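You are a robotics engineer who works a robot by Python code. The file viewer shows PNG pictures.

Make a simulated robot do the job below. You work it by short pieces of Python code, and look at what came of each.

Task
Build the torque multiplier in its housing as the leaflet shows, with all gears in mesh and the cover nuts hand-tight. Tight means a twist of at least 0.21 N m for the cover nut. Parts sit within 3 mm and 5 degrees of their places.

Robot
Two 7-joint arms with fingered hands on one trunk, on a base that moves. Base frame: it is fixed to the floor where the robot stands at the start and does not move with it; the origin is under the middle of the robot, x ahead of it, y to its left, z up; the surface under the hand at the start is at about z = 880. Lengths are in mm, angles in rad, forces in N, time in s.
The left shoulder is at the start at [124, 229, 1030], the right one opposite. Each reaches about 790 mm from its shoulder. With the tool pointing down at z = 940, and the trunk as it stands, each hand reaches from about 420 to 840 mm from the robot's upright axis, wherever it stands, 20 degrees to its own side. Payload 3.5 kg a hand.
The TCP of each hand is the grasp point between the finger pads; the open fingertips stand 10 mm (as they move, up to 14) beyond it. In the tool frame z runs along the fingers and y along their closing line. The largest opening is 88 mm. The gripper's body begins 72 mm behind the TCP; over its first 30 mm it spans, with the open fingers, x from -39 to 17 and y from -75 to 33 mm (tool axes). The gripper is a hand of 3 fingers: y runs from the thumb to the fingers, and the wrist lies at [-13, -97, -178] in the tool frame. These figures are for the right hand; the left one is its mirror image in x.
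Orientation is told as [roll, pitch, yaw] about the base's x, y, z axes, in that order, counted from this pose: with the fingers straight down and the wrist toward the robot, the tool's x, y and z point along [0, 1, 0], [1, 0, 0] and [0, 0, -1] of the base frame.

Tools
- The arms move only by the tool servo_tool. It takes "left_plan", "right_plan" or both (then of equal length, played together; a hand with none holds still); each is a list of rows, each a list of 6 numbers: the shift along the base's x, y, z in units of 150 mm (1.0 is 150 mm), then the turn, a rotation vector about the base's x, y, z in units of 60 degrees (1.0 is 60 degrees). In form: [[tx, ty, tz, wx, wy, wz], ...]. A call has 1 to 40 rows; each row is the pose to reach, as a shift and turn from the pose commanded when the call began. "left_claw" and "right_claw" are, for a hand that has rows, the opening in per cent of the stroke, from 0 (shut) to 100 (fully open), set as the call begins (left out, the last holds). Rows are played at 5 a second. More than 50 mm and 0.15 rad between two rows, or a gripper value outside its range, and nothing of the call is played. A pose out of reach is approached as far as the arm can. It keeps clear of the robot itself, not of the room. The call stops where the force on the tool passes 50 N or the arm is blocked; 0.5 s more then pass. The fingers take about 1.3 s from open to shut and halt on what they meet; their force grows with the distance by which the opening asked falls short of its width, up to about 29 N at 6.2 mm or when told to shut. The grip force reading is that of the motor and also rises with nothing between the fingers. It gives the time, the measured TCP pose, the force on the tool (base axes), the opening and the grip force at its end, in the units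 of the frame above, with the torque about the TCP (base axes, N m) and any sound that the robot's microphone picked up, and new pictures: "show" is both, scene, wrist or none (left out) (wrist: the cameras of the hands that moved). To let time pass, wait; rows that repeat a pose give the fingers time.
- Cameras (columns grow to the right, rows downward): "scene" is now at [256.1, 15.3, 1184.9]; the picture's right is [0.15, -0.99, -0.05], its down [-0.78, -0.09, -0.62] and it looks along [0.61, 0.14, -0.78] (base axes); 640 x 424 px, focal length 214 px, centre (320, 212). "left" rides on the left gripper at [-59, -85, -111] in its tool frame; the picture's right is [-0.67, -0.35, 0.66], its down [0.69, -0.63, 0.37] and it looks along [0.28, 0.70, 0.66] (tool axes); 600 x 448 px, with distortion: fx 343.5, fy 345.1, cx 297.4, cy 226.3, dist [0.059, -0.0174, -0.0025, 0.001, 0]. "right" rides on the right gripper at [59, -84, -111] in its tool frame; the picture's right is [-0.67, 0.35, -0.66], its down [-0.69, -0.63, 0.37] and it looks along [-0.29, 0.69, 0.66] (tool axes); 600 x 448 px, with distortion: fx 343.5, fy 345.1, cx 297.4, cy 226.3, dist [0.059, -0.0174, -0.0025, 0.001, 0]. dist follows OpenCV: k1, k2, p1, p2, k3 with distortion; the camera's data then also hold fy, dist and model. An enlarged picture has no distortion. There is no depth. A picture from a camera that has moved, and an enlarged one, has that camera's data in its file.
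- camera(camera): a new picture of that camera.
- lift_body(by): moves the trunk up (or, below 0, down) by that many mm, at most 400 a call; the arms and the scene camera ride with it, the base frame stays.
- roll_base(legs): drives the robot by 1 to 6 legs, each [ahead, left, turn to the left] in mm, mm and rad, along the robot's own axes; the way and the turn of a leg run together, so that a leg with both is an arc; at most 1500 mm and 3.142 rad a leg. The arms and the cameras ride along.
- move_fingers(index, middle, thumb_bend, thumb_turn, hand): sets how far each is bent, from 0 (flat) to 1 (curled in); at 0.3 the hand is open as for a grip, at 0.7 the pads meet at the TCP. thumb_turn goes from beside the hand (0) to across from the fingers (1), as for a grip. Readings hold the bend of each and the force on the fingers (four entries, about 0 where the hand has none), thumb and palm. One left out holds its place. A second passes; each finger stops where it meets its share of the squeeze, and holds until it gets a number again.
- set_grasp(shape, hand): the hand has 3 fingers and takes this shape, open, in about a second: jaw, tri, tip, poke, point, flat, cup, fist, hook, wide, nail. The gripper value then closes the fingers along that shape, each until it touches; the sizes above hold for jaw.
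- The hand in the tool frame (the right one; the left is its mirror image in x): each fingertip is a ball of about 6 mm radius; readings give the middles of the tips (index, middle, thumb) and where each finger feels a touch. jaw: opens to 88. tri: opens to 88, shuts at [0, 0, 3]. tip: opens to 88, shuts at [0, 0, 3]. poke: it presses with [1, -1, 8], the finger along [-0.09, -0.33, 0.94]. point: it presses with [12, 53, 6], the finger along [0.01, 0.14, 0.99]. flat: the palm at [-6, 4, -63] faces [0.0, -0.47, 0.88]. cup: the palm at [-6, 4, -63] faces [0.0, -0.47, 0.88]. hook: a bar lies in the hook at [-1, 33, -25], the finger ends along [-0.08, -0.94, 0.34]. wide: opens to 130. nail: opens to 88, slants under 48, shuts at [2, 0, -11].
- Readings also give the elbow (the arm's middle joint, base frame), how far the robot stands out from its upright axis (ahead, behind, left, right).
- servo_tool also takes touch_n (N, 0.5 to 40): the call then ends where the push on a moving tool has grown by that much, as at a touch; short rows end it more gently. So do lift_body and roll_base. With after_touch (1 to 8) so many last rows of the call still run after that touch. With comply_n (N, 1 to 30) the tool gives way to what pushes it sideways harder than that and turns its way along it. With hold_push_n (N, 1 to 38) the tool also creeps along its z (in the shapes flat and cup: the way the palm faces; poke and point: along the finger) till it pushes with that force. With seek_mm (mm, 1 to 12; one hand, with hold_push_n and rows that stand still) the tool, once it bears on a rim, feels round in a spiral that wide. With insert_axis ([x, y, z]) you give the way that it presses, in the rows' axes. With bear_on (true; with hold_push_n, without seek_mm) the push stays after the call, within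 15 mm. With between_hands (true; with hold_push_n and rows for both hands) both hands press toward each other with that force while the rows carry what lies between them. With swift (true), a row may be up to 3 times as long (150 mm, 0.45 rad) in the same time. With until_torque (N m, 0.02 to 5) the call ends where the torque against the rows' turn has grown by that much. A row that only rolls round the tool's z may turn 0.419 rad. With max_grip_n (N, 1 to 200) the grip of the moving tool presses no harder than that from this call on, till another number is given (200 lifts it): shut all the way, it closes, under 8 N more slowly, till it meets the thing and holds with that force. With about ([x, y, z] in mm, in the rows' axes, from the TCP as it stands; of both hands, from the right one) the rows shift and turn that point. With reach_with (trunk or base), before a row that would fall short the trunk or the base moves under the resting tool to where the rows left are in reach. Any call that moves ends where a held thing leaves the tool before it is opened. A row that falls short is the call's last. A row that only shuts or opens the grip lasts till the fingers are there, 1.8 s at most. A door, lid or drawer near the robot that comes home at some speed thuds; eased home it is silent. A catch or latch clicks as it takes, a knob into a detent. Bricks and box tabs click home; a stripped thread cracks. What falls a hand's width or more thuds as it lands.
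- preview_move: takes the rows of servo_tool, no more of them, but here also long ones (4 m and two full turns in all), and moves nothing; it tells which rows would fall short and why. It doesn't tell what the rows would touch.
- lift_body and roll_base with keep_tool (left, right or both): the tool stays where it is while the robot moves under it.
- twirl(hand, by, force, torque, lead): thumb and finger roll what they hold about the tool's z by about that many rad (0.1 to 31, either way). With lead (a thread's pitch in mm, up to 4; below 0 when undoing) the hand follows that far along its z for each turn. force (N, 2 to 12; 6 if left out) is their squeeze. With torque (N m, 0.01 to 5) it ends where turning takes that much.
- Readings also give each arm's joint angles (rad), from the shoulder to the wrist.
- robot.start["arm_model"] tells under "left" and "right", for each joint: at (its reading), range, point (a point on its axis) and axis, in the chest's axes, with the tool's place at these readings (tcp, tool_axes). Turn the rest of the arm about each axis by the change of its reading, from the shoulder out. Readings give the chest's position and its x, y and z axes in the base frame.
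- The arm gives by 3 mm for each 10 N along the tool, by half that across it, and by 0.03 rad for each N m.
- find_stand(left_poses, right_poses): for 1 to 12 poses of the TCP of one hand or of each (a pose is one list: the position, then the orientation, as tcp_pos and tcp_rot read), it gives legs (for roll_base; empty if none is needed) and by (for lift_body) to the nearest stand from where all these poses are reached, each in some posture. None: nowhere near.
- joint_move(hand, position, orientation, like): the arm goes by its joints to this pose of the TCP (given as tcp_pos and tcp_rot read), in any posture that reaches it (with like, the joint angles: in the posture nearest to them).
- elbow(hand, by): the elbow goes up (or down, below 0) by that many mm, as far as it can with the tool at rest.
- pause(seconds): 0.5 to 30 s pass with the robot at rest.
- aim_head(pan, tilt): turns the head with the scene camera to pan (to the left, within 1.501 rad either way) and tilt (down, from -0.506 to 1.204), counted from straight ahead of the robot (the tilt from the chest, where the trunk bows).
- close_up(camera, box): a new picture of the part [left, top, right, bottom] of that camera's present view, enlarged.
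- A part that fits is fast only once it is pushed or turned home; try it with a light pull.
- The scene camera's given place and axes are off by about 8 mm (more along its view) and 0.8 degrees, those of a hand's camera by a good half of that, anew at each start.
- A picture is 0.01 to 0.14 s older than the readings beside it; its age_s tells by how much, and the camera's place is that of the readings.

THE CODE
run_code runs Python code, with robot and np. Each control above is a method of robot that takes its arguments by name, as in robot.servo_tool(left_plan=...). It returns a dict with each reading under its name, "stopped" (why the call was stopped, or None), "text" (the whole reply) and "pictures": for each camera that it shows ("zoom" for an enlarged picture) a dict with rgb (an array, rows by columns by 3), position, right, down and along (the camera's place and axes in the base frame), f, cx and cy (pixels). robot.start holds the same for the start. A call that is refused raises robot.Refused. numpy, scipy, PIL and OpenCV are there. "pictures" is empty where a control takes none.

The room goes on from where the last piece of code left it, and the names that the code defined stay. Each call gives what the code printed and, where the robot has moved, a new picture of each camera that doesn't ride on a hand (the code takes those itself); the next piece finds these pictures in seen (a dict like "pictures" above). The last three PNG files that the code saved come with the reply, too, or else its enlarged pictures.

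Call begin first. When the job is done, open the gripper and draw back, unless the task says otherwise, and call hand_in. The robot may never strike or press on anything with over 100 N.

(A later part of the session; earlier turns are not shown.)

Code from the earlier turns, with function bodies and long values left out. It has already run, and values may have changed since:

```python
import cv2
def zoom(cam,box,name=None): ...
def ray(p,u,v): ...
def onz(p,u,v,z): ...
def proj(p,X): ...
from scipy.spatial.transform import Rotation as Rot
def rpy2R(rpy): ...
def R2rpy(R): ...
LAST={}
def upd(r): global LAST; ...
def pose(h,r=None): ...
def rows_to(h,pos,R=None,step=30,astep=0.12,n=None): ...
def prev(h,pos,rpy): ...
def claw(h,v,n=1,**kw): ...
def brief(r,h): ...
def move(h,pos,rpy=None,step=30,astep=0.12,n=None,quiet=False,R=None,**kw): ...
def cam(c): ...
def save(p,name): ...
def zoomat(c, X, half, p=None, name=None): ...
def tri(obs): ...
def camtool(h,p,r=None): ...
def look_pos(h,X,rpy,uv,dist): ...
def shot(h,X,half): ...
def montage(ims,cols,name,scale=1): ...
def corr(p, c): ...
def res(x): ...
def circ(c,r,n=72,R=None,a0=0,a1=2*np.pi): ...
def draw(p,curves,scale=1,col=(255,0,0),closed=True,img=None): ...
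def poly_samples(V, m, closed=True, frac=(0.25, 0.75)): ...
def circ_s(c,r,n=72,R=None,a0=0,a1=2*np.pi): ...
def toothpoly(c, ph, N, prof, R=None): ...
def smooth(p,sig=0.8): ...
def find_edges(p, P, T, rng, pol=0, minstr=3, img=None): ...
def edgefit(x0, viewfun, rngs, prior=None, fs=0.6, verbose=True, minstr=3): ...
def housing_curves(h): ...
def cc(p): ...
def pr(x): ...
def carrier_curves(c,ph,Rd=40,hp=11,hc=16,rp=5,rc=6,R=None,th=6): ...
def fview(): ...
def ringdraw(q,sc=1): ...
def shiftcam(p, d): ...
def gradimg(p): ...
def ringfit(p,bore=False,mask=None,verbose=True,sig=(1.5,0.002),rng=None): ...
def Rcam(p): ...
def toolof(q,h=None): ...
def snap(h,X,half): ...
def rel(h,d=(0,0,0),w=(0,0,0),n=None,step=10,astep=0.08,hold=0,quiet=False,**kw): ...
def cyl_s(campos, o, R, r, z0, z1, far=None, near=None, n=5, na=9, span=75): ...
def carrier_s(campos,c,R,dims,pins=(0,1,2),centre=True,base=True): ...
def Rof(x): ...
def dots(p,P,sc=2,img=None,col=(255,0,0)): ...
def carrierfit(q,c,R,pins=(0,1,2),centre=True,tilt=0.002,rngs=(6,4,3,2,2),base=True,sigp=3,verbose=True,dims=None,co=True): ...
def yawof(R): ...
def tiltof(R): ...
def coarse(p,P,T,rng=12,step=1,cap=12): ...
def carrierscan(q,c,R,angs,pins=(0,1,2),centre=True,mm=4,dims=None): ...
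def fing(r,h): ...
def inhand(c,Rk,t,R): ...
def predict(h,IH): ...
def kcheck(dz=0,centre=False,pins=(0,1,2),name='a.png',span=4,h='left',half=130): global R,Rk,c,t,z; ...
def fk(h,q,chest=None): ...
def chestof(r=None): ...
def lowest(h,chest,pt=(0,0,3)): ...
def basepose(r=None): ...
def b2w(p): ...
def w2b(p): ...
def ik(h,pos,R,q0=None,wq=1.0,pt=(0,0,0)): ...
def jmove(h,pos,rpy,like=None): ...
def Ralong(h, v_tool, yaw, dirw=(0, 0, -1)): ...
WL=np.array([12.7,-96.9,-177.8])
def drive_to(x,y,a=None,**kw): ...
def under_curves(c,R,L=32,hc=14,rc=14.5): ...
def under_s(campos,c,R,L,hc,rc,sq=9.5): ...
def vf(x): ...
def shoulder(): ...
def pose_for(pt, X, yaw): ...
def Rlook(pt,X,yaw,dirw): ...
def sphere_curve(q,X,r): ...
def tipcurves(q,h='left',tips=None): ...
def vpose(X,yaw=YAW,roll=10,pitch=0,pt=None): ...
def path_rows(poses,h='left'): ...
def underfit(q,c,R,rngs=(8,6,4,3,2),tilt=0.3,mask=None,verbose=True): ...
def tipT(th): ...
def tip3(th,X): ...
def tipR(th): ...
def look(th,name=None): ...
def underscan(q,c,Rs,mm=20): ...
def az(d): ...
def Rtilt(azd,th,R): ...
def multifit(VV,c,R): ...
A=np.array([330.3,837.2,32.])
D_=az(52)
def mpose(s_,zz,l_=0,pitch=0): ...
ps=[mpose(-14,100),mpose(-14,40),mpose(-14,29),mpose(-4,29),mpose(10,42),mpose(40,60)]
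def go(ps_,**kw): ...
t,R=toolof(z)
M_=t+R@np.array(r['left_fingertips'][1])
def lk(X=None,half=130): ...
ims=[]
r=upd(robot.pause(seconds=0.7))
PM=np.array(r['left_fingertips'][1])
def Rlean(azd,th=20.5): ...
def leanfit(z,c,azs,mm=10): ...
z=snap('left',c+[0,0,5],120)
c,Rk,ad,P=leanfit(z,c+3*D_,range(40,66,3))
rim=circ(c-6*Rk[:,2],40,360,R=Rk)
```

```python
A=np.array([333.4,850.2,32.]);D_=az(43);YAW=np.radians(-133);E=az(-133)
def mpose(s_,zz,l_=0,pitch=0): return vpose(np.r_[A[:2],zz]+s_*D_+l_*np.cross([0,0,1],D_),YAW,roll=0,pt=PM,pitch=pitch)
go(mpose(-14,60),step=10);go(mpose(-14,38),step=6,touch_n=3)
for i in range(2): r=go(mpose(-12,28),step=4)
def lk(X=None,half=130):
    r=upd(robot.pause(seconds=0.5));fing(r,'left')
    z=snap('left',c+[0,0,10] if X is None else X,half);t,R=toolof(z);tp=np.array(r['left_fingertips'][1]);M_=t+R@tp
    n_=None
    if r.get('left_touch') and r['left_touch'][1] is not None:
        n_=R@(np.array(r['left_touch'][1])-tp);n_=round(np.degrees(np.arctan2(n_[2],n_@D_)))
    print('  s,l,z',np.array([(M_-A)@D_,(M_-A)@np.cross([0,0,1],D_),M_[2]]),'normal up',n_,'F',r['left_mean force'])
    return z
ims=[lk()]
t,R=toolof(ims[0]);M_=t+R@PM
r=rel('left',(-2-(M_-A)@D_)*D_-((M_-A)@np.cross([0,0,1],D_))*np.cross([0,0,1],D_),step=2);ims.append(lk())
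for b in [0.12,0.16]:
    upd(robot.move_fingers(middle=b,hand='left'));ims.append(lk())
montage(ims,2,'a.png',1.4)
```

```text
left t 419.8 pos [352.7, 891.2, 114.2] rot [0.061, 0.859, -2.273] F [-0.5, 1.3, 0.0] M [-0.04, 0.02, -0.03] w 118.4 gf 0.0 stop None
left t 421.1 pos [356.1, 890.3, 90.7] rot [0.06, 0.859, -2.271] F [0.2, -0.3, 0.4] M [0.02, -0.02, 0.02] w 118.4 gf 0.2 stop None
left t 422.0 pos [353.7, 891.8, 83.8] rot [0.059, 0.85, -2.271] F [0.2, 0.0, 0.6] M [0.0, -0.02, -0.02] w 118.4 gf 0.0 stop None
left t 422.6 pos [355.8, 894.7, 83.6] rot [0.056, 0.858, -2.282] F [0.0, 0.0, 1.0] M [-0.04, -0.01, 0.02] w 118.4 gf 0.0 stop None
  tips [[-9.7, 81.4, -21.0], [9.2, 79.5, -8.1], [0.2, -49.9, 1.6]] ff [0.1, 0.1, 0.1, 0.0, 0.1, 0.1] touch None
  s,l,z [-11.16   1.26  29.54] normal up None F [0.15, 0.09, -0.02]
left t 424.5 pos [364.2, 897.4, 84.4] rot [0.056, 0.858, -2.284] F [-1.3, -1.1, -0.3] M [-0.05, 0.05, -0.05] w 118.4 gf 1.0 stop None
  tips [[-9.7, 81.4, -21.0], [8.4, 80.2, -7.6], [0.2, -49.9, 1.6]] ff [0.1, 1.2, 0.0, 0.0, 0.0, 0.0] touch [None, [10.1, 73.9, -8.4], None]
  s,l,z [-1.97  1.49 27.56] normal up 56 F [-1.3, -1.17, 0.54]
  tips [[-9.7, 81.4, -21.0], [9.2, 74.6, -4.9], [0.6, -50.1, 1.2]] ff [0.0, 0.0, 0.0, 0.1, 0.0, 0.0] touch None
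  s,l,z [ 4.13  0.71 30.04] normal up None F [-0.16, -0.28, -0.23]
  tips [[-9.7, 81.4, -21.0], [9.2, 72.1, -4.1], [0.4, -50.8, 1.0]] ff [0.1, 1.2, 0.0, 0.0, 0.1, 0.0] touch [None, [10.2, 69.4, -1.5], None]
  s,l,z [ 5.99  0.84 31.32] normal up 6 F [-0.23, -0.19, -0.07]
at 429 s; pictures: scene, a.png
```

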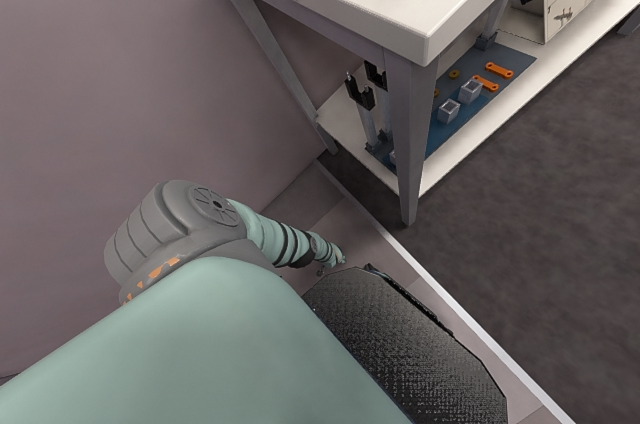

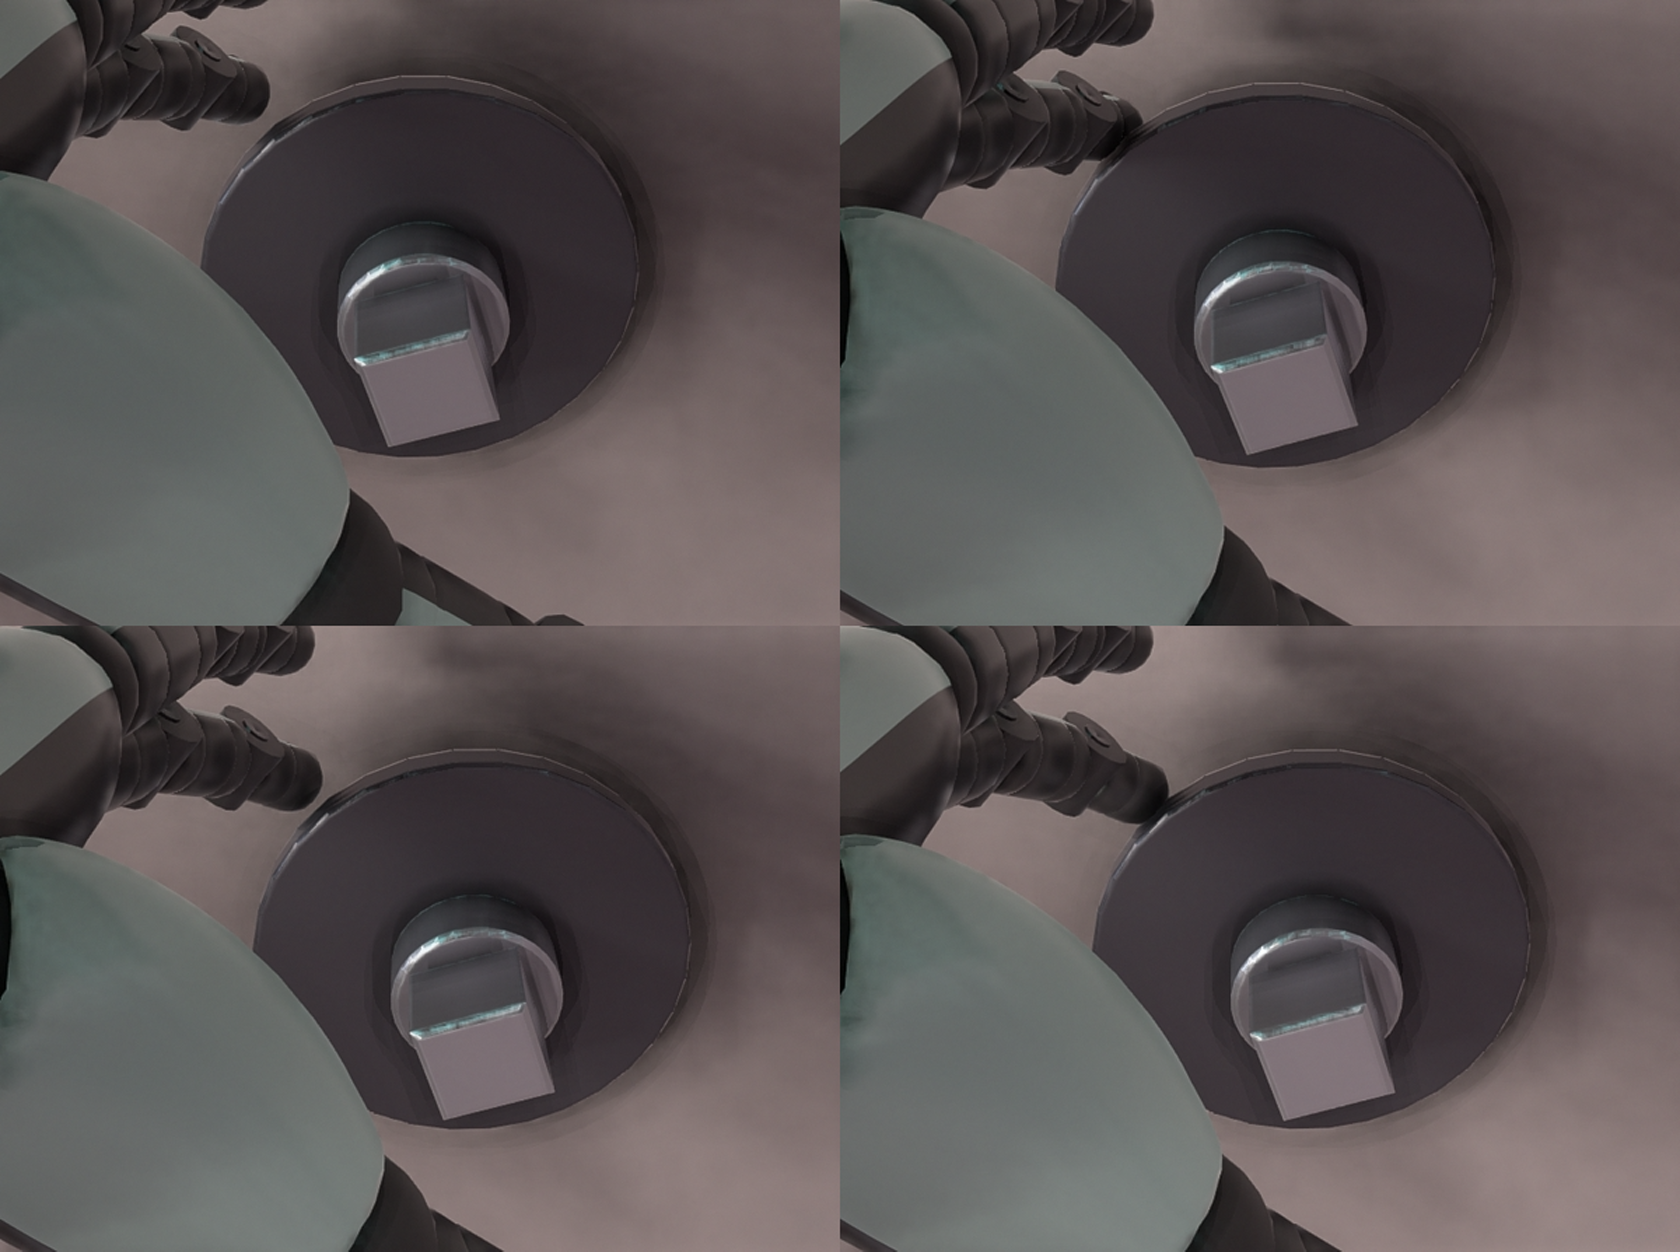

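```python
r=upd(robot.move_fingers(middle=0.08,hand='left'));r=upd(robot.pause(seconds=0.7));PM=np.array(r['left_fingertips'][1]);print(PM)
z=snap('left',c+10*D_+[0,0,5],120)
c,Rk,ad,P=leanfit(z,c+10*D_,range(34,56,3));print(c,ad)
t,R=toolof(z);M_=t+R@PM
D_=az(ad);N_=np.cross([0,0,1],D_);A=np.r_[(c-39.5*D_)[:2],32.];print('s,l,z',(M_-A)@D_,(M_-A)@N_,M_[2])
save(dots(z,P),'b.png')
r=rel('left',(-3-(M_-A)@D_)*D_-((M_-A)@N_)*N_,step=1.5);ims=[lk()]
for k in range(3):
    r=rel('left',10*D_+[0,0,4],step=1.2);ims.append(lk(c+10*(k+1)*D_+[0,0,10]))
montage(ims,2,'a.png',1.4)
```

```text
[ 9.  79.  -7.9]
n 79 median px 0.55 inl 0.62
[369.83 883.89  24.44] 44.61106472780612
s,l,z -11.110255766025372 2.1705886806314845 28.65469367451542
left t 432.6 pos [372.3, 902.5, 85.2] rot [0.056, 0.858, -2.284] F [-1.0, -1.3, -0.1] M [-0.02, 0.01, 0.01] w 118.1 gf 0.3 stop None
  tips [[-9.7, 81.4, -21.0], [9.0, 79.0, -7.9], [-0.6, -50.3, 1.2]] ff [0.0, 1.0, 0.0, 0.0, 0.0, 0.0] touch [None, [8.2, 75.2, -7.8], None]
  s,l,z [-1.82  0.37 30.68] normal up 48 F [-0.83, -0.96, -0.04]
left t 435.5 pos [379.1, 910.0, 87.2] rot [0.056, 0.856, -2.284] F [-1.7, -1.9, -0.1] M [-0.07, 0.05, -0.04] w 118.2 gf 0.8 stop None
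  tips [[-9.7, 81.4, -21.0], [12.0, 78.9, -8.1], [-0.6, -50.3, 1.2]] ff [0.1, 0.8, 0.1, 0.1, 0.0, 0.0] touch [None, [11.9, 74.3, -6.1], None]
  s,l,z [ 7.39 -2.99 34.09] normal up 26 F [-1.58, -0.7, 0.09]
left t 438.5 pos [386.0, 915.9, 90.7] rot [0.055, 0.858, -2.285] F [-1.3, -0.7, 0.5] M [-0.06, 0.08, -0.01] w 118.2 gf 0.5 stop None
  tips [[-9.7, 81.4, -21.0], [8.0, 80.1, -7.6], [-0.6, -50.3, 1.2]] ff [0.0, 0.0, 0.0, 0.0, 0.0, 0.0] touch None
  s,l,z [17.31  0.67 35.07] normal up None F [-0.83, -1.08, 0.57]
left t 441.4 pos [393.2, 923.5, 95.6] rot [0.057, 0.856, -2.286] F [-2.3, -1.8, 0.1] M [-0.13, 0.12, -0.09] w 118.1 gf 1.3 stop None
  tips [[-9.7, 81.4, -21.0], [9.5, 81.5, -10.0], [-0.6, -50.3, 1.2]] ff [0.1, 0.6, 0.1, 0.0, 0.0, 0.1] touch [None, [9.6, 80.0, -4.4], None]
  s,l,z [24.63 -2.33 39.2 ] normal up -26 F [-0.93, -0.63, 0.11]
at 442 s; pictures: scene, b.png, a.png
```

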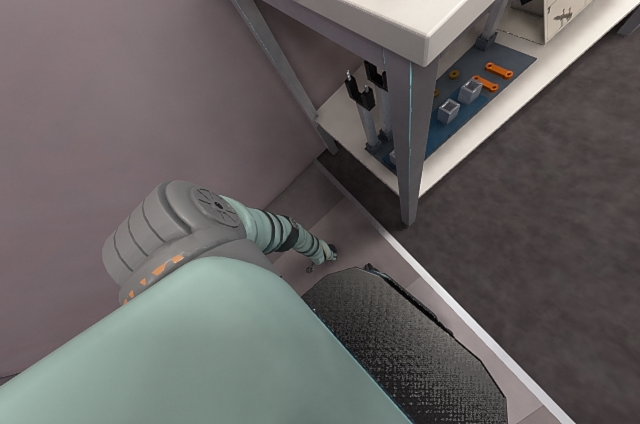

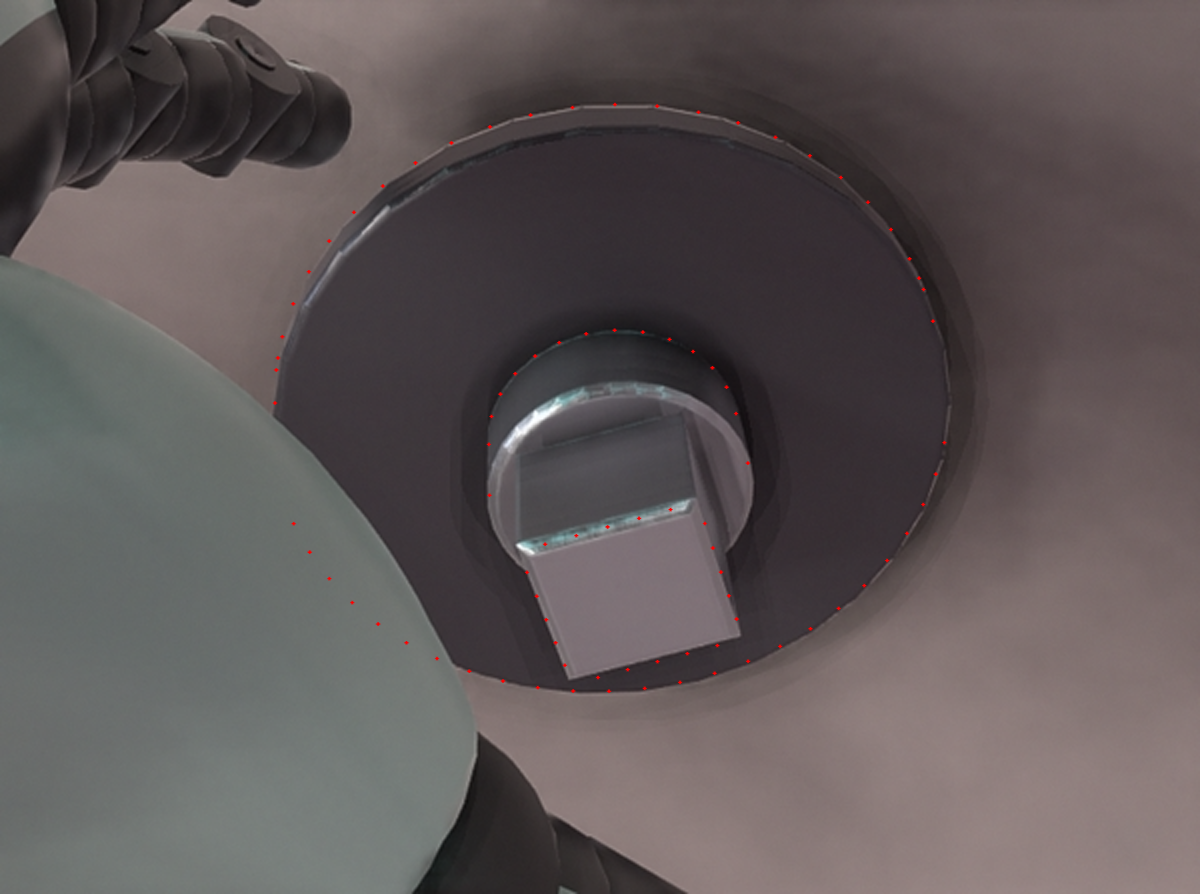

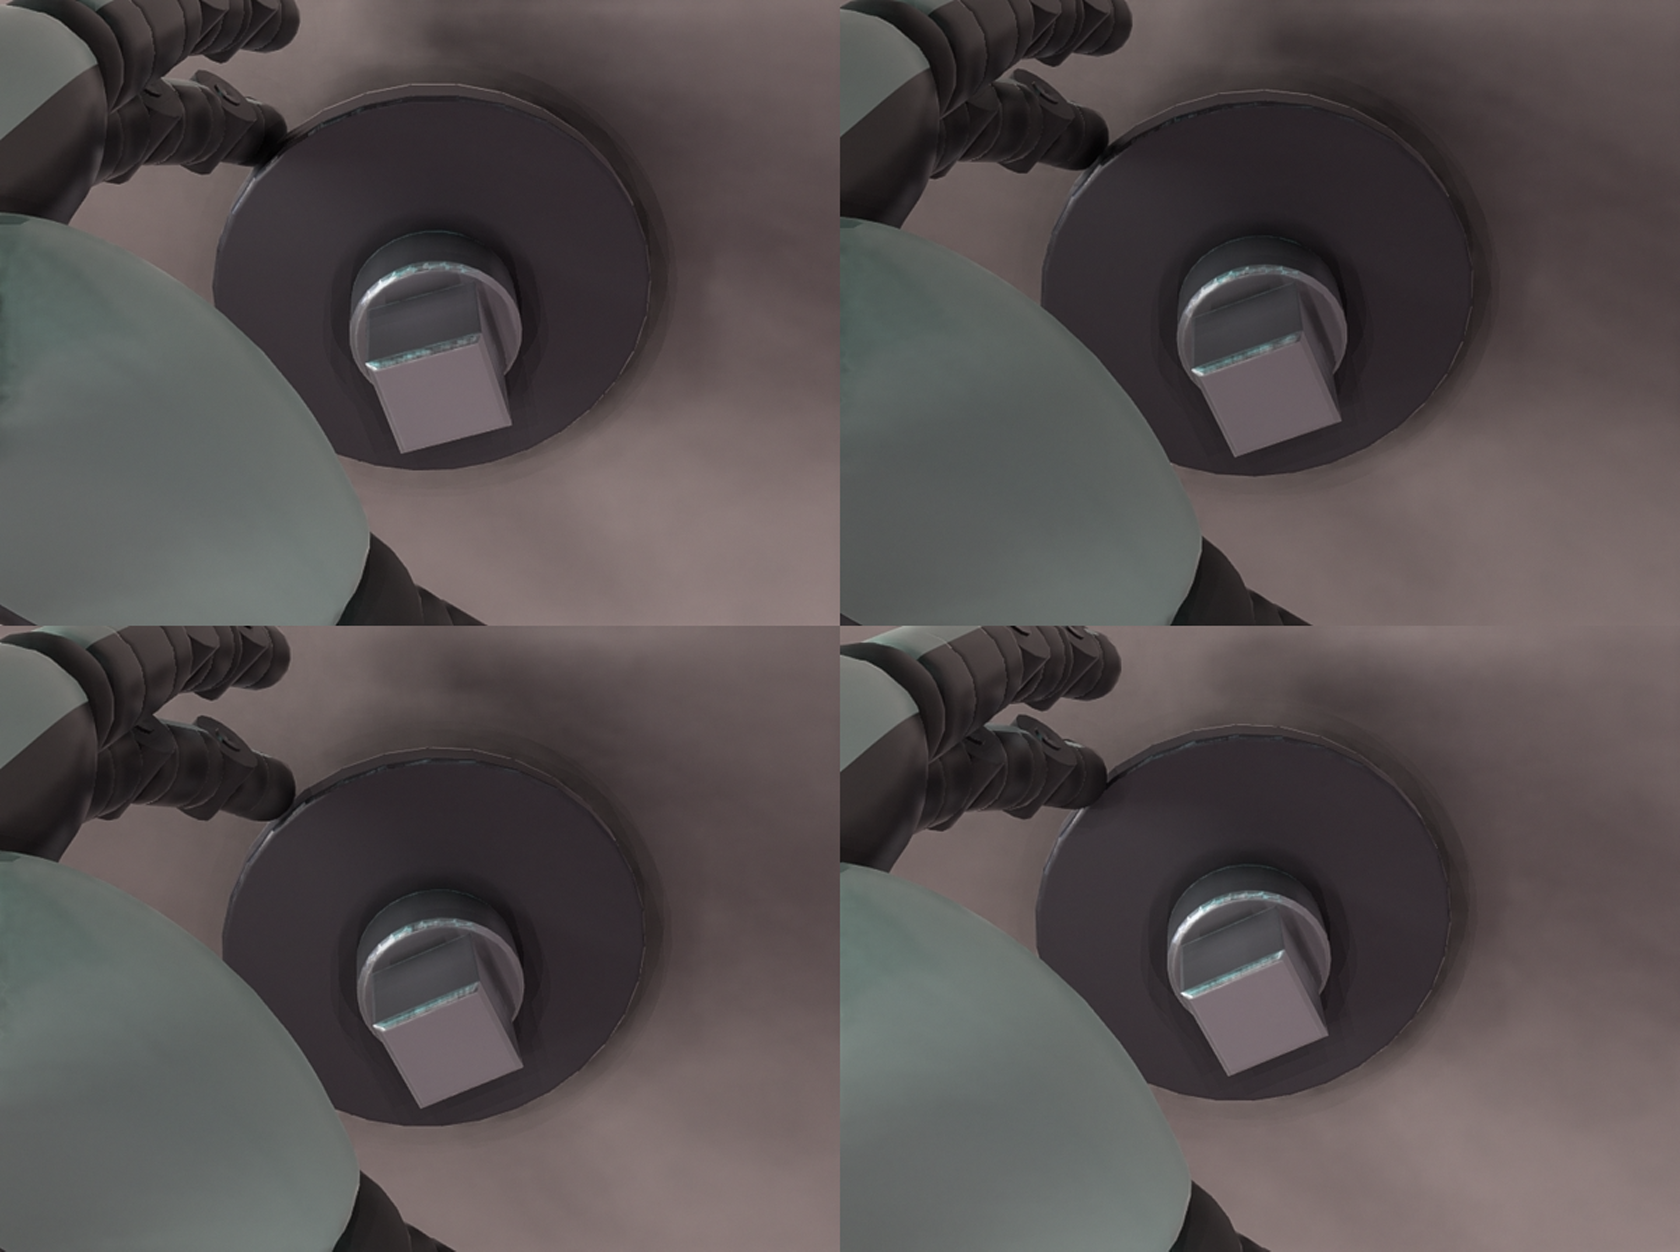

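```python
r=rel('left',-10*D_+[0,0,60],step=10)
ims=[];ZS=[]
for sh,v in [('wide',100),('wide',88),('cup',None),('point',None)]:
    upd(robot.set_grasp(shape=sh,hand='left'))
    if v is not None: claw('left',v,3)
    r=upd(robot.pause(seconds=0.7));T=np.array(r['left_fingertips']);print(sh,v,T.tolist(),np.linalg.norm(T-WL,axis=1),r['left_bend'])
    t,R=pose('left');z=snap('left',t+R@(T[1]+[-5,-10,-8]),55);ZS.append(z)
    ims.append(draw(z,tipcurves(z),1.4))
montage(ims,2,'a.png')
```

```text
left t 443.8 pos [387.6, 916.1, 155.7] rot [0.057, 0.859, -2.284] F [0.0, -1.1, 1.0] M [0.02, -0.01, -0.01] w 118.1 gf 0.0 stop None
wide 100 [[-5.0, 71.1, -12.9], [9.5, 70.8, -11.1], [-0.2, -72.1, -12.8]] [236.07 236.48 167.35] [0.12, 0.15, 0.0, 1.0]
wide 88 [[-4.8, 63.5, -6.9], [9.6, 63.2, -5.0], [0.3, -63.4, -5.5]] [235.03 235.59 175.96] [0.2, 0.21, 0.0, 1.0]
cup None [[-15.9, 82.8, -23.7], [8.6, 92.1, -19.8], [-44.8, 32.9, -28.4]] [238.45 246.38 206.09] [0.0, 0.0, 0.78, 0.25]
point None [[-12.4, 52.5, -0.4], [7.2, -5.8, -48.5], [-14.3, 25.4, -23.0]] [233.28 158.27 199.12] [0.29, 1.0, 0.98, 0.87]
at 453 s; pictures: scene, a.png
```

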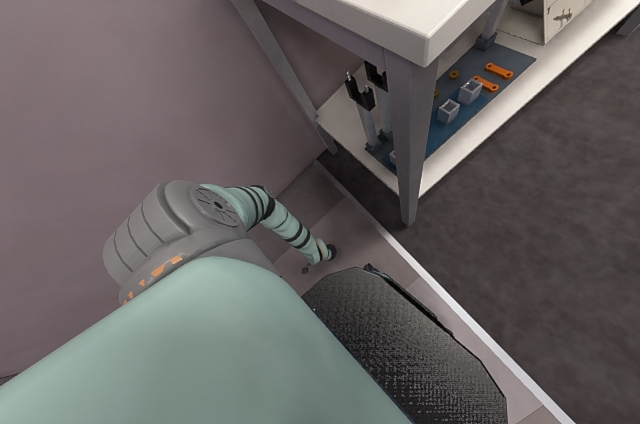

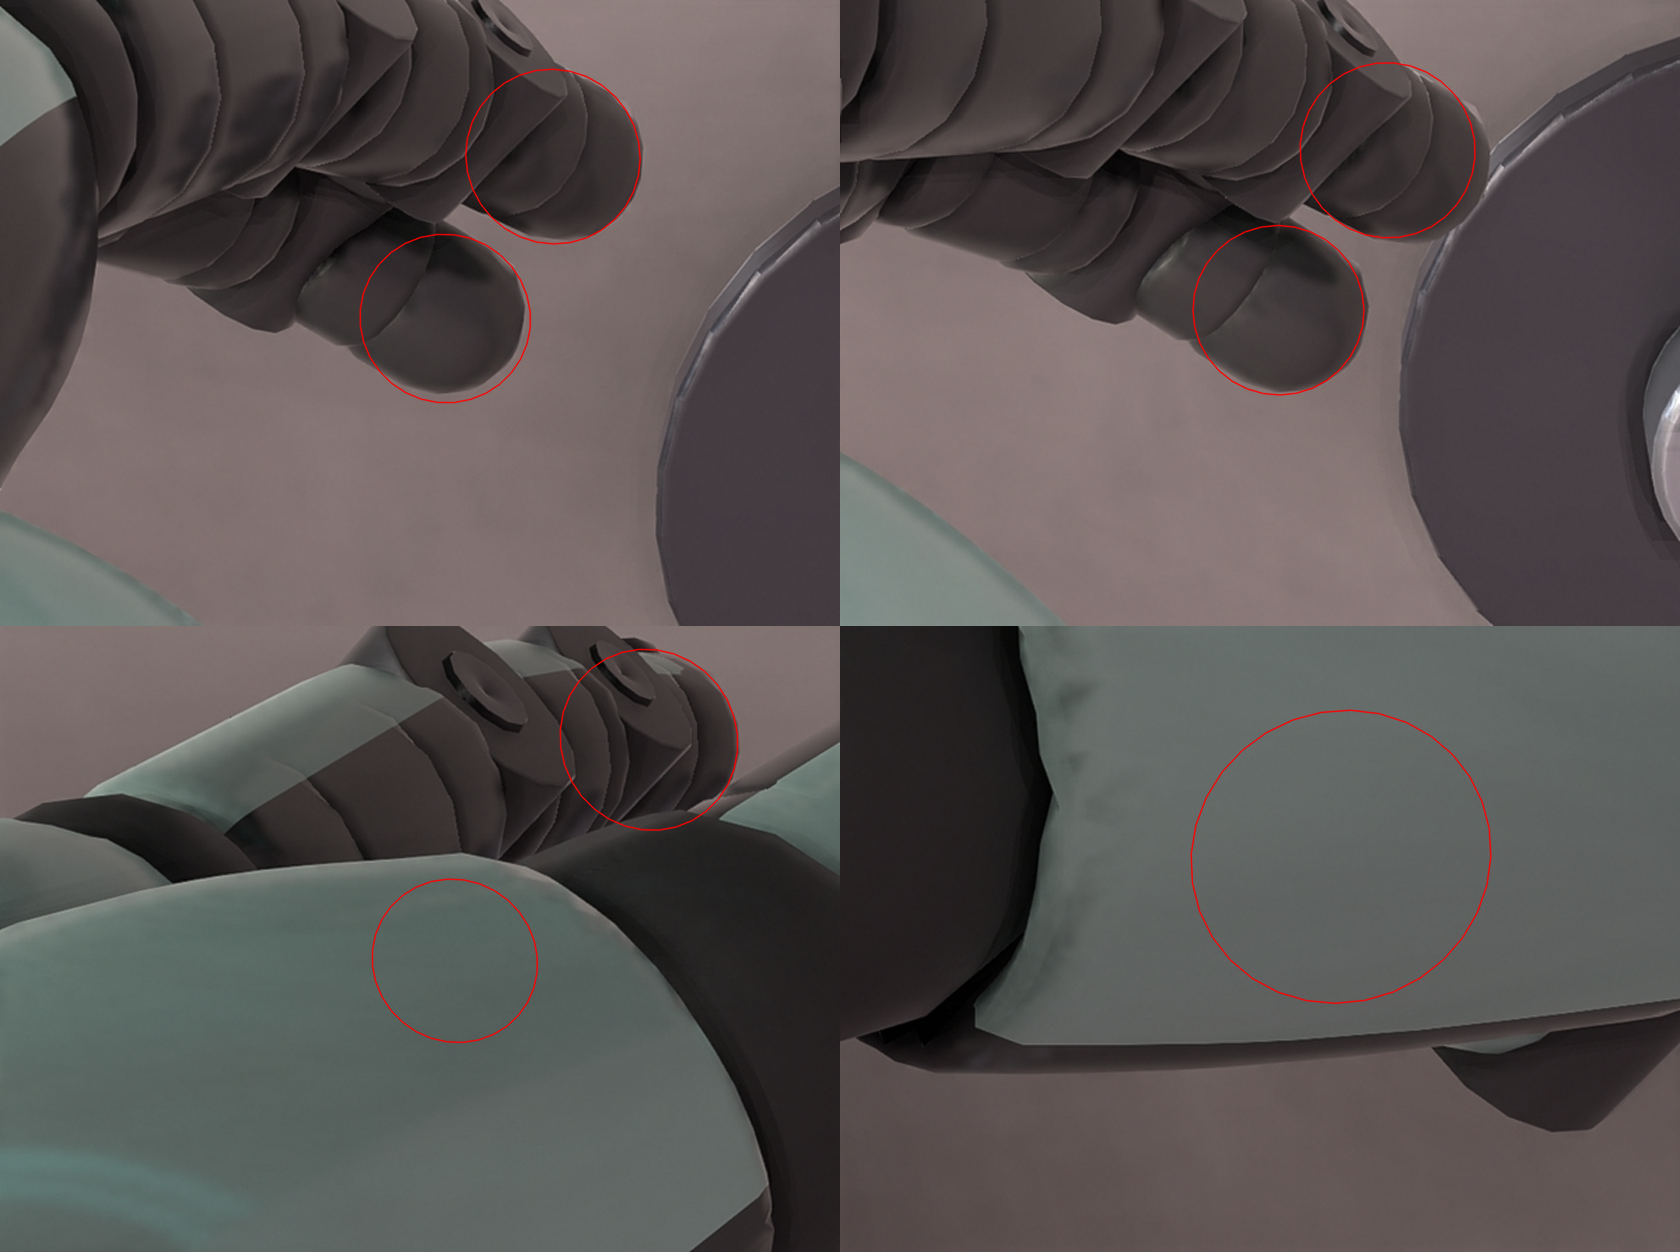

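```python
upd(robot.set_grasp(shape='flat',hand='left'))
hd=LAST['robot x, y, heading'][2]
P=b2w([560,-330,960]);rpy=[0,0,hd+0.62]
print(prev('right',P,rpy).split('\n')[0]);move('right',P,rpy)
upd(robot.aim_head(pan=-0.95,tilt=-0.2))
def rectify(z,t,R,x0,yr=(-10,110),zr=(-90,20),s=6):
    yy,zz=np.meshgrid(np.arange(yr[0],yr[1],1/s),np.arange(zr[0],zr[1],1/s))
    X=t+np.stack([np.full(yy.size,x0),yy.ravel(),zz.ravel()],1)@R.T
    uv=proj(z,X).astype(np.float32)
    im=cv2.remap(z['rgb'],uv[:,0].reshape(yy.shape),uv[:,1].reshape(yy.shape),cv2.INTER_CUBIC)
    return np.clip((im/255.)**0.7*290,0,255).astype(np.uint8)
ims=[]
for b in ['flat',0.1,0.2]:
    if b=='flat': upd(robot.set_grasp(shape='flat',hand='right'))
    else: upd(robot.move_fingers(index=b,middle=b,hand='right'))
    r=upd(robot.pause(seconds=0.7));print(b,r['right_fingertips'])
    t,R=pose('right');z=zoomat('scene',t+R@[0,50,-35],75);print(R.T@(z['position']-t))
    im=rectify(z,t,R,10,s=5);tp=r['right_fingertips'][0]
    cv2.line(im,(int((tp[1]+10)*5),int((tp[2]+90)*5)),(int((-97+10)*5),int((-178+90)*5)),(255,0,0),1)
    ims.append(im)
montage(ims,3,'a.png')
```

```text
right hand would fall short: row 3, 4, 5 (row 3: joint 7 at its end (1 is at the shoulder); short by 28.0 mm and 0.14 rad; another posture of the arm reaches the last pose; with reach_with the robot looks for a place from which the rows are in reach)
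right t 455.2 pos [-111.9, 327.0, 906.5] rot [0.006, -0.002, -1.023] F [0.3, -0.5, 0.4] M [-0.01, -0.06, -0.02] w 43.0 gf 0.1 stop None
['right hand out of reach, approached as far as the arm can: row 3 (row 3: joint 7 at its end (1 is at the shoulder); short by 16.0 mm and 0.07 rad)']
flat [[9.7, 81.1, -20.3], [-9.1, 88.5, -15.9], [33.8, 46.9, -38.9]]
[ 247.76 -119.54 -201.76]
0.1 [[7.9, 72.1, -11.0], [-9.5, 76.8, -5.7], [33.8, 46.9, -38.9]]
[ 247.76 -119.54 -201.76]
0.2 [[7.2, 61.0, -4.1], [-8.4, 63.5, 0.3], [33.8, 46.9, -38.9]]
[ 247.76 -119.54 -201.76]
at 462 s; pictures: scene, a.png
```

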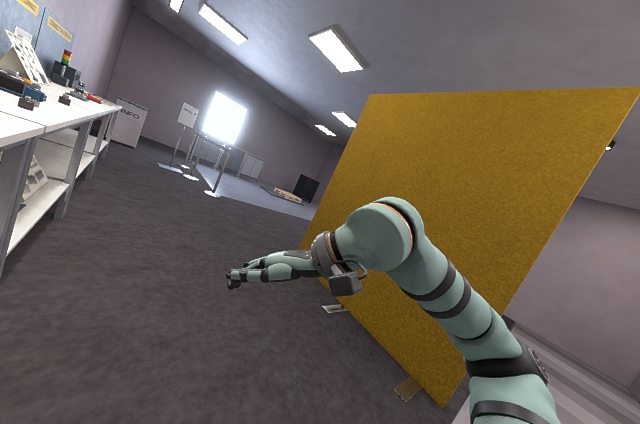

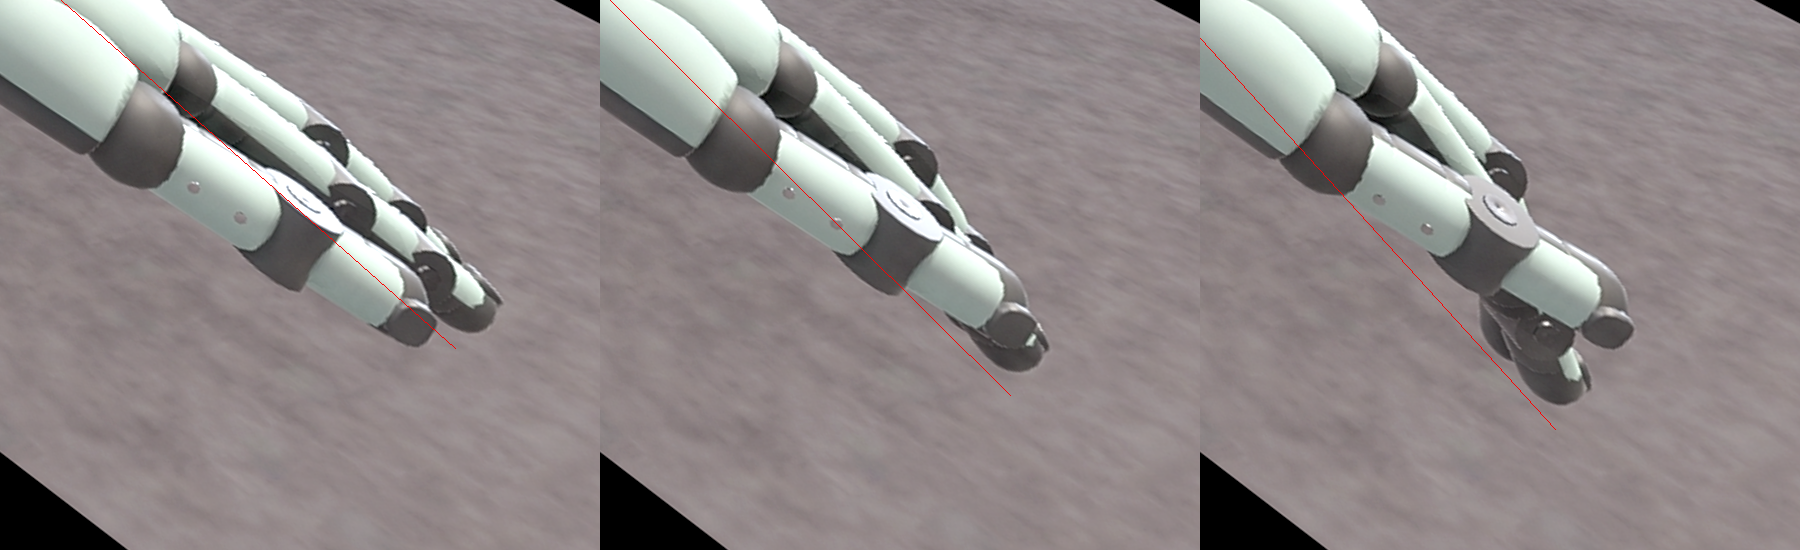

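```python
upd(robot.set_grasp(shape='tip',hand='right'));claw('right',50)
upd(robot.aim_head(pan=0.8,tilt=0.9))
r=upd(robot.pause(seconds=0.5));print(r['left_fingertips'])
r=rel('left',[0,0,15]+35*D_)
z=snap('left',c+25*D_+[0,0,5],130)
c,Rk,ad,P=leanfit(z,c+28*D_,range(40,70,3),mm=14);print(c,ad,w2b(c))
save(dots(z,P),'a.png')
```

```text
[[-10.0, 81.3, -19.1], [9.0, 86.2, -13.0], [-34.7, 46.5, -38.8]]
left t 468.3 pos [410.8, 943.9, 169.6] rot [0.057, 0.859, -2.284] F [0.4, -0.1, 0.0] M [0.02, -0.01, -0.01] w 80.6 gf 0.1 stop None
n 75 median px 0.52 inl 0.75
[393.43 899.44  23.46] 53.4839959104326 [134.01 369.62  23.46]
at 468 s; pictures: scene, a.png
```

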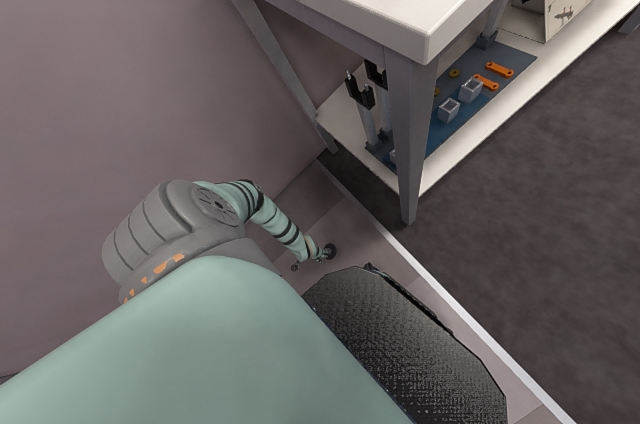

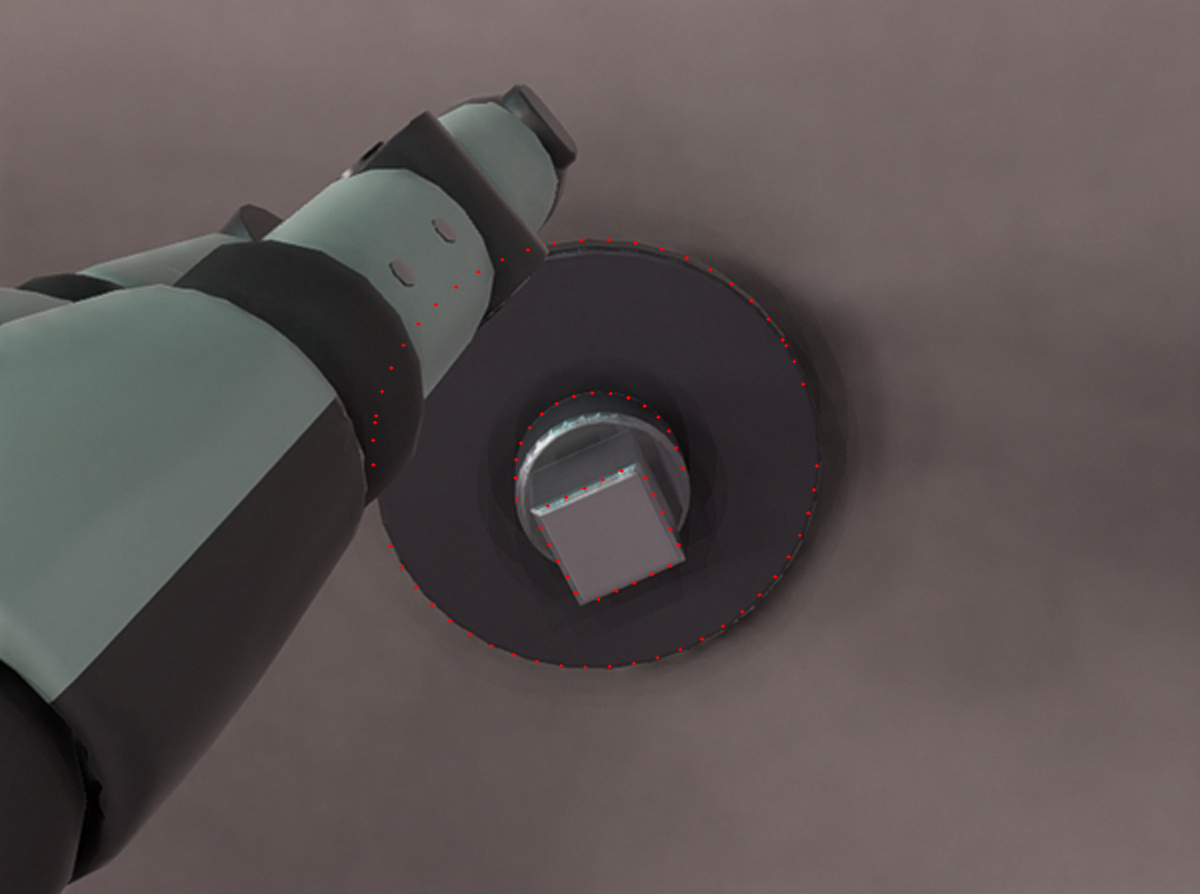

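```python
D_=az(ad);N_=np.cross([0,0,1],D_);A=np.r_[(c-39.5*D_)[:2],32.];YAW=np.radians(ad-180);E=-D_
tb=np.r_[A[:2],0]-Rot.from_euler('z',LAST['robot x, y, heading'][2]).as_matrix()@[180,300,0]
drive_to(tb[0],tb[1]);print(w2b(A))
r=upd(robot.pause(seconds=0.5));PM=np.array(r['left_fingertips'][1]);print(PM)
PATH=[(-12,29,0),(-3,29,2),(4,30.5,5),(12,33.5,9),(20,37,12),(28,41,14),(36,46,16),(44,52,16)]
ps=[mpose(-14,100),mpose(-14,45)]+[mpose(s_,zz,0,pt_) for s_,zz,pt_ in PATH]
rows=path_rows(ps);print(len(rows),robot.preview_move(left_plan=rows)['text'])
for p_ in ps: print(ik('left',*p_,wq=0.3)[:2])
```

```text
base [32.8, 943.4, -1.257] None
[176.07 297.29  32.  ]
[  9.1  85.9 -12.8]
12 every row is in reach
left fingertips at the last pose, as now bent (base frame): [[377.0, 910.0, 59.0], [396.0, 903.0, 53.0], [352.0, 921.0, 95.0]]
(array([ 0.59,  0.69, -1.61,  1.18,  0.42, -0.88,  0.92]), np.float64(9.244074401231457e-05))
(array([ 0.6 ,  0.42, -1.66,  0.65,  0.44, -0.56,  0.76]), np.float64(0.001324655203206402))
(array([ 0.57,  0.2 , -1.57,  0.2 ,  0.55, -0.32,  0.41]), np.float64(0.5839863761436533))
(array([ 0.57,  0.2 , -1.55,  0.2 ,  0.59, -0.37,  0.37]), np.float64(1.0834628435376579))
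(array([ 0.57,  0.19, -1.52,  0.2 ,  0.64, -0.46,  0.34]), np.float64(1.0087579065410572))
(array([ 0.59,  0.18, -1.5 ,  0.2 ,  0.69, -0.57,  0.33]), np.float64(1.2815361400647582))
(array([ 0.59,  0.17, -1.49,  0.2 ,  0.73, -0.65,  0.33]), np.float64(1.491748629947473))
(array([ 0.59,  0.17, -1.47,  0.2 ,  0.74, -0.71,  0.33]), np.float64(0.9958663924063544))
(array([ 0.59,  0.16, -1.39,  0.2 ,  0.7 , -0.78,  0.33]), np.float64(0.1900433975905965))
(array([ 0.57,  0.29, -1.45,  0.45,  0.71, -0.91,  0.47]), np.float64(0.002884870245097489))
at 470 s; pictures: scene
```

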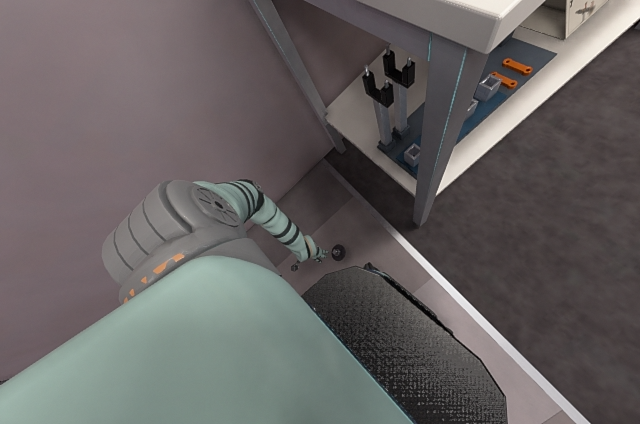

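```python
def stepto(a,b,n,**kw):
    return rel('left',b[0]-a[0],Rot.from_matrix(b[1]@a[1].T).as_rotvec(),n=n,quiet=True,**kw)
def tiltfit(z,c,ad,ths=range(18,46,3)):
    c2,Rk2=underscan(z,c,[Rlean(a,th) for a in (ad-5,ad,ad+5) for th in ths],mm=10)
    c2,Rk2,P=underfit(z,c2,Rk2,verbose=False)
    print('  c',c2,'tilt',round(np.degrees(np.arccos(Rk2[2,2])),1),'toward',round(np.degrees(np.arctan2(Rk2[1,2],Rk2[0,2])),1))
    return c2,Rk2,P
go(ps[0],step=12);go(ps[1],step=8,touch_n=3)
for i in range(2): r=go(ps[2],step=4)
z=lk();t,R=toolof(z);M_=t+R@PM
c2,Rk2,P=tiltfit(z,c,ad,[20]);ims=[dots(z,P,1)]
A=np.r_[(c2-39.5*D_)[:2],32.]
rel('left',(-12-(M_-A)@D_)*D_-((M_-A)@N_)*N_,step=2,quiet=True)
for k in range(3,7):
    stepto(ps[k-1],ps[k],6);z=lk(c2+8*D_+[0,0,10]);c2,Rk2,P=tiltfit(z,c2+7*D_,ad);ims.append(dots(z,P,1))
montage(ims,3,'a.png')
```

```text
left t 472.8 pos [388.6, 916.8, 156.4] rot [0.104, 0.869, -2.108] F [-0.5, -0.3, 0.6] M [-0.04, -0.01, 0.02] w 80.6 gf 0.1 stop None
left t 475.5 pos [389.2, 917.9, 102.2] rot [0.109, 0.872, -2.109] F [-0.6, 0.2, 1.0] M [-0.02, 0.03, -0.01] w 80.6 gf 0.1 stop None
left t 477.0 pos [389.5, 917.2, 86.6] rot [0.107, 0.872, -2.106] F [0.0, 0.6, 0.0] M [0.03, -0.02, 0.0] w 80.6 gf 0.1 stop None
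left t 477.5 pos [390.7, 917.6, 87.3] rot [0.105, 0.872, -2.117] F [0.1, -0.6, -0.3] M [-0.03, -0.03, 0.02] w 80.6 gf 0.0 stop None
  tips [[-10.0, 81.3, -19.1], [9.1, 85.4, -12.6], [-34.7, 46.5, -38.8]] ff [0.0, 0.1, 0.0, 0.1, 0.1, 0.1] touch None
  s,l,z [-10.04   0.23  29.36] normal up None F [0.39, -0.12, -0.03]
  c [393.69 901.54  23.86] tilt 19.3 toward 53.2
  tips [[-10.0, 81.3, -19.1], [9.1, 87.6, -15.3], [-34.7, 46.5, -38.8]] ff [0.1, 0.3, 0.0, 0.0, 0.0, 0.0] touch [None, [9.6, 81.5, -13.0], None]
  s,l,z [-7.9   2.77 27.62] normal up 32 F [-0.51, -0.67, 0.38]
  c [391.18 900.87  22.92] tilt 19.4 toward 52.7
  tips [[-10.0, 81.3, -19.1], [8.4, 91.0, -16.7], [-34.7, 46.5, -38.8]] ff [0.0, 1.8, 0.0, 0.1, 0.0, 0.0] touch [None, [9.5, 85.3, -16.0], None]
  s,l,z [-2.72  3.61 27.44] normal up 49 F [-0.88, -0.99, 0.33]
  c [393.09 903.66  23.62] tilt 19.0 toward 53.6
  tips [[-10.0, 81.3, -19.1], [8.4, 89.0, -17.1], [-34.7, 46.5, -38.8]] ff [0.0, 1.2, 0.1, 0.0, 0.1, 0.0] touch [None, [8.7, 85.9, -14.1], None]
  s,l,z [ 4.09  2.23 32.68] normal up 16 F [-0.47, -1.54, -0.19]
  c [397.88 908.36  24.31] tilt 21.2 toward 52.2
  tips [[-10.0, 81.3, -19.1], [9.2, 89.6, -16.5], [-34.7, 46.5, -38.8]] ff [0.0, 1.5, 0.1, 0.1, 0.0, 0.0] touch [None, [8.9, 85.0, -12.9], None]
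  s,l,z [12.13  0.85 34.81] normal up 25 F [-0.64, -1.27, -0.38]
  c [402.39 913.2   26.18] tilt 30.3 toward 50.3
at 488 s; pictures: scene, a.png
```

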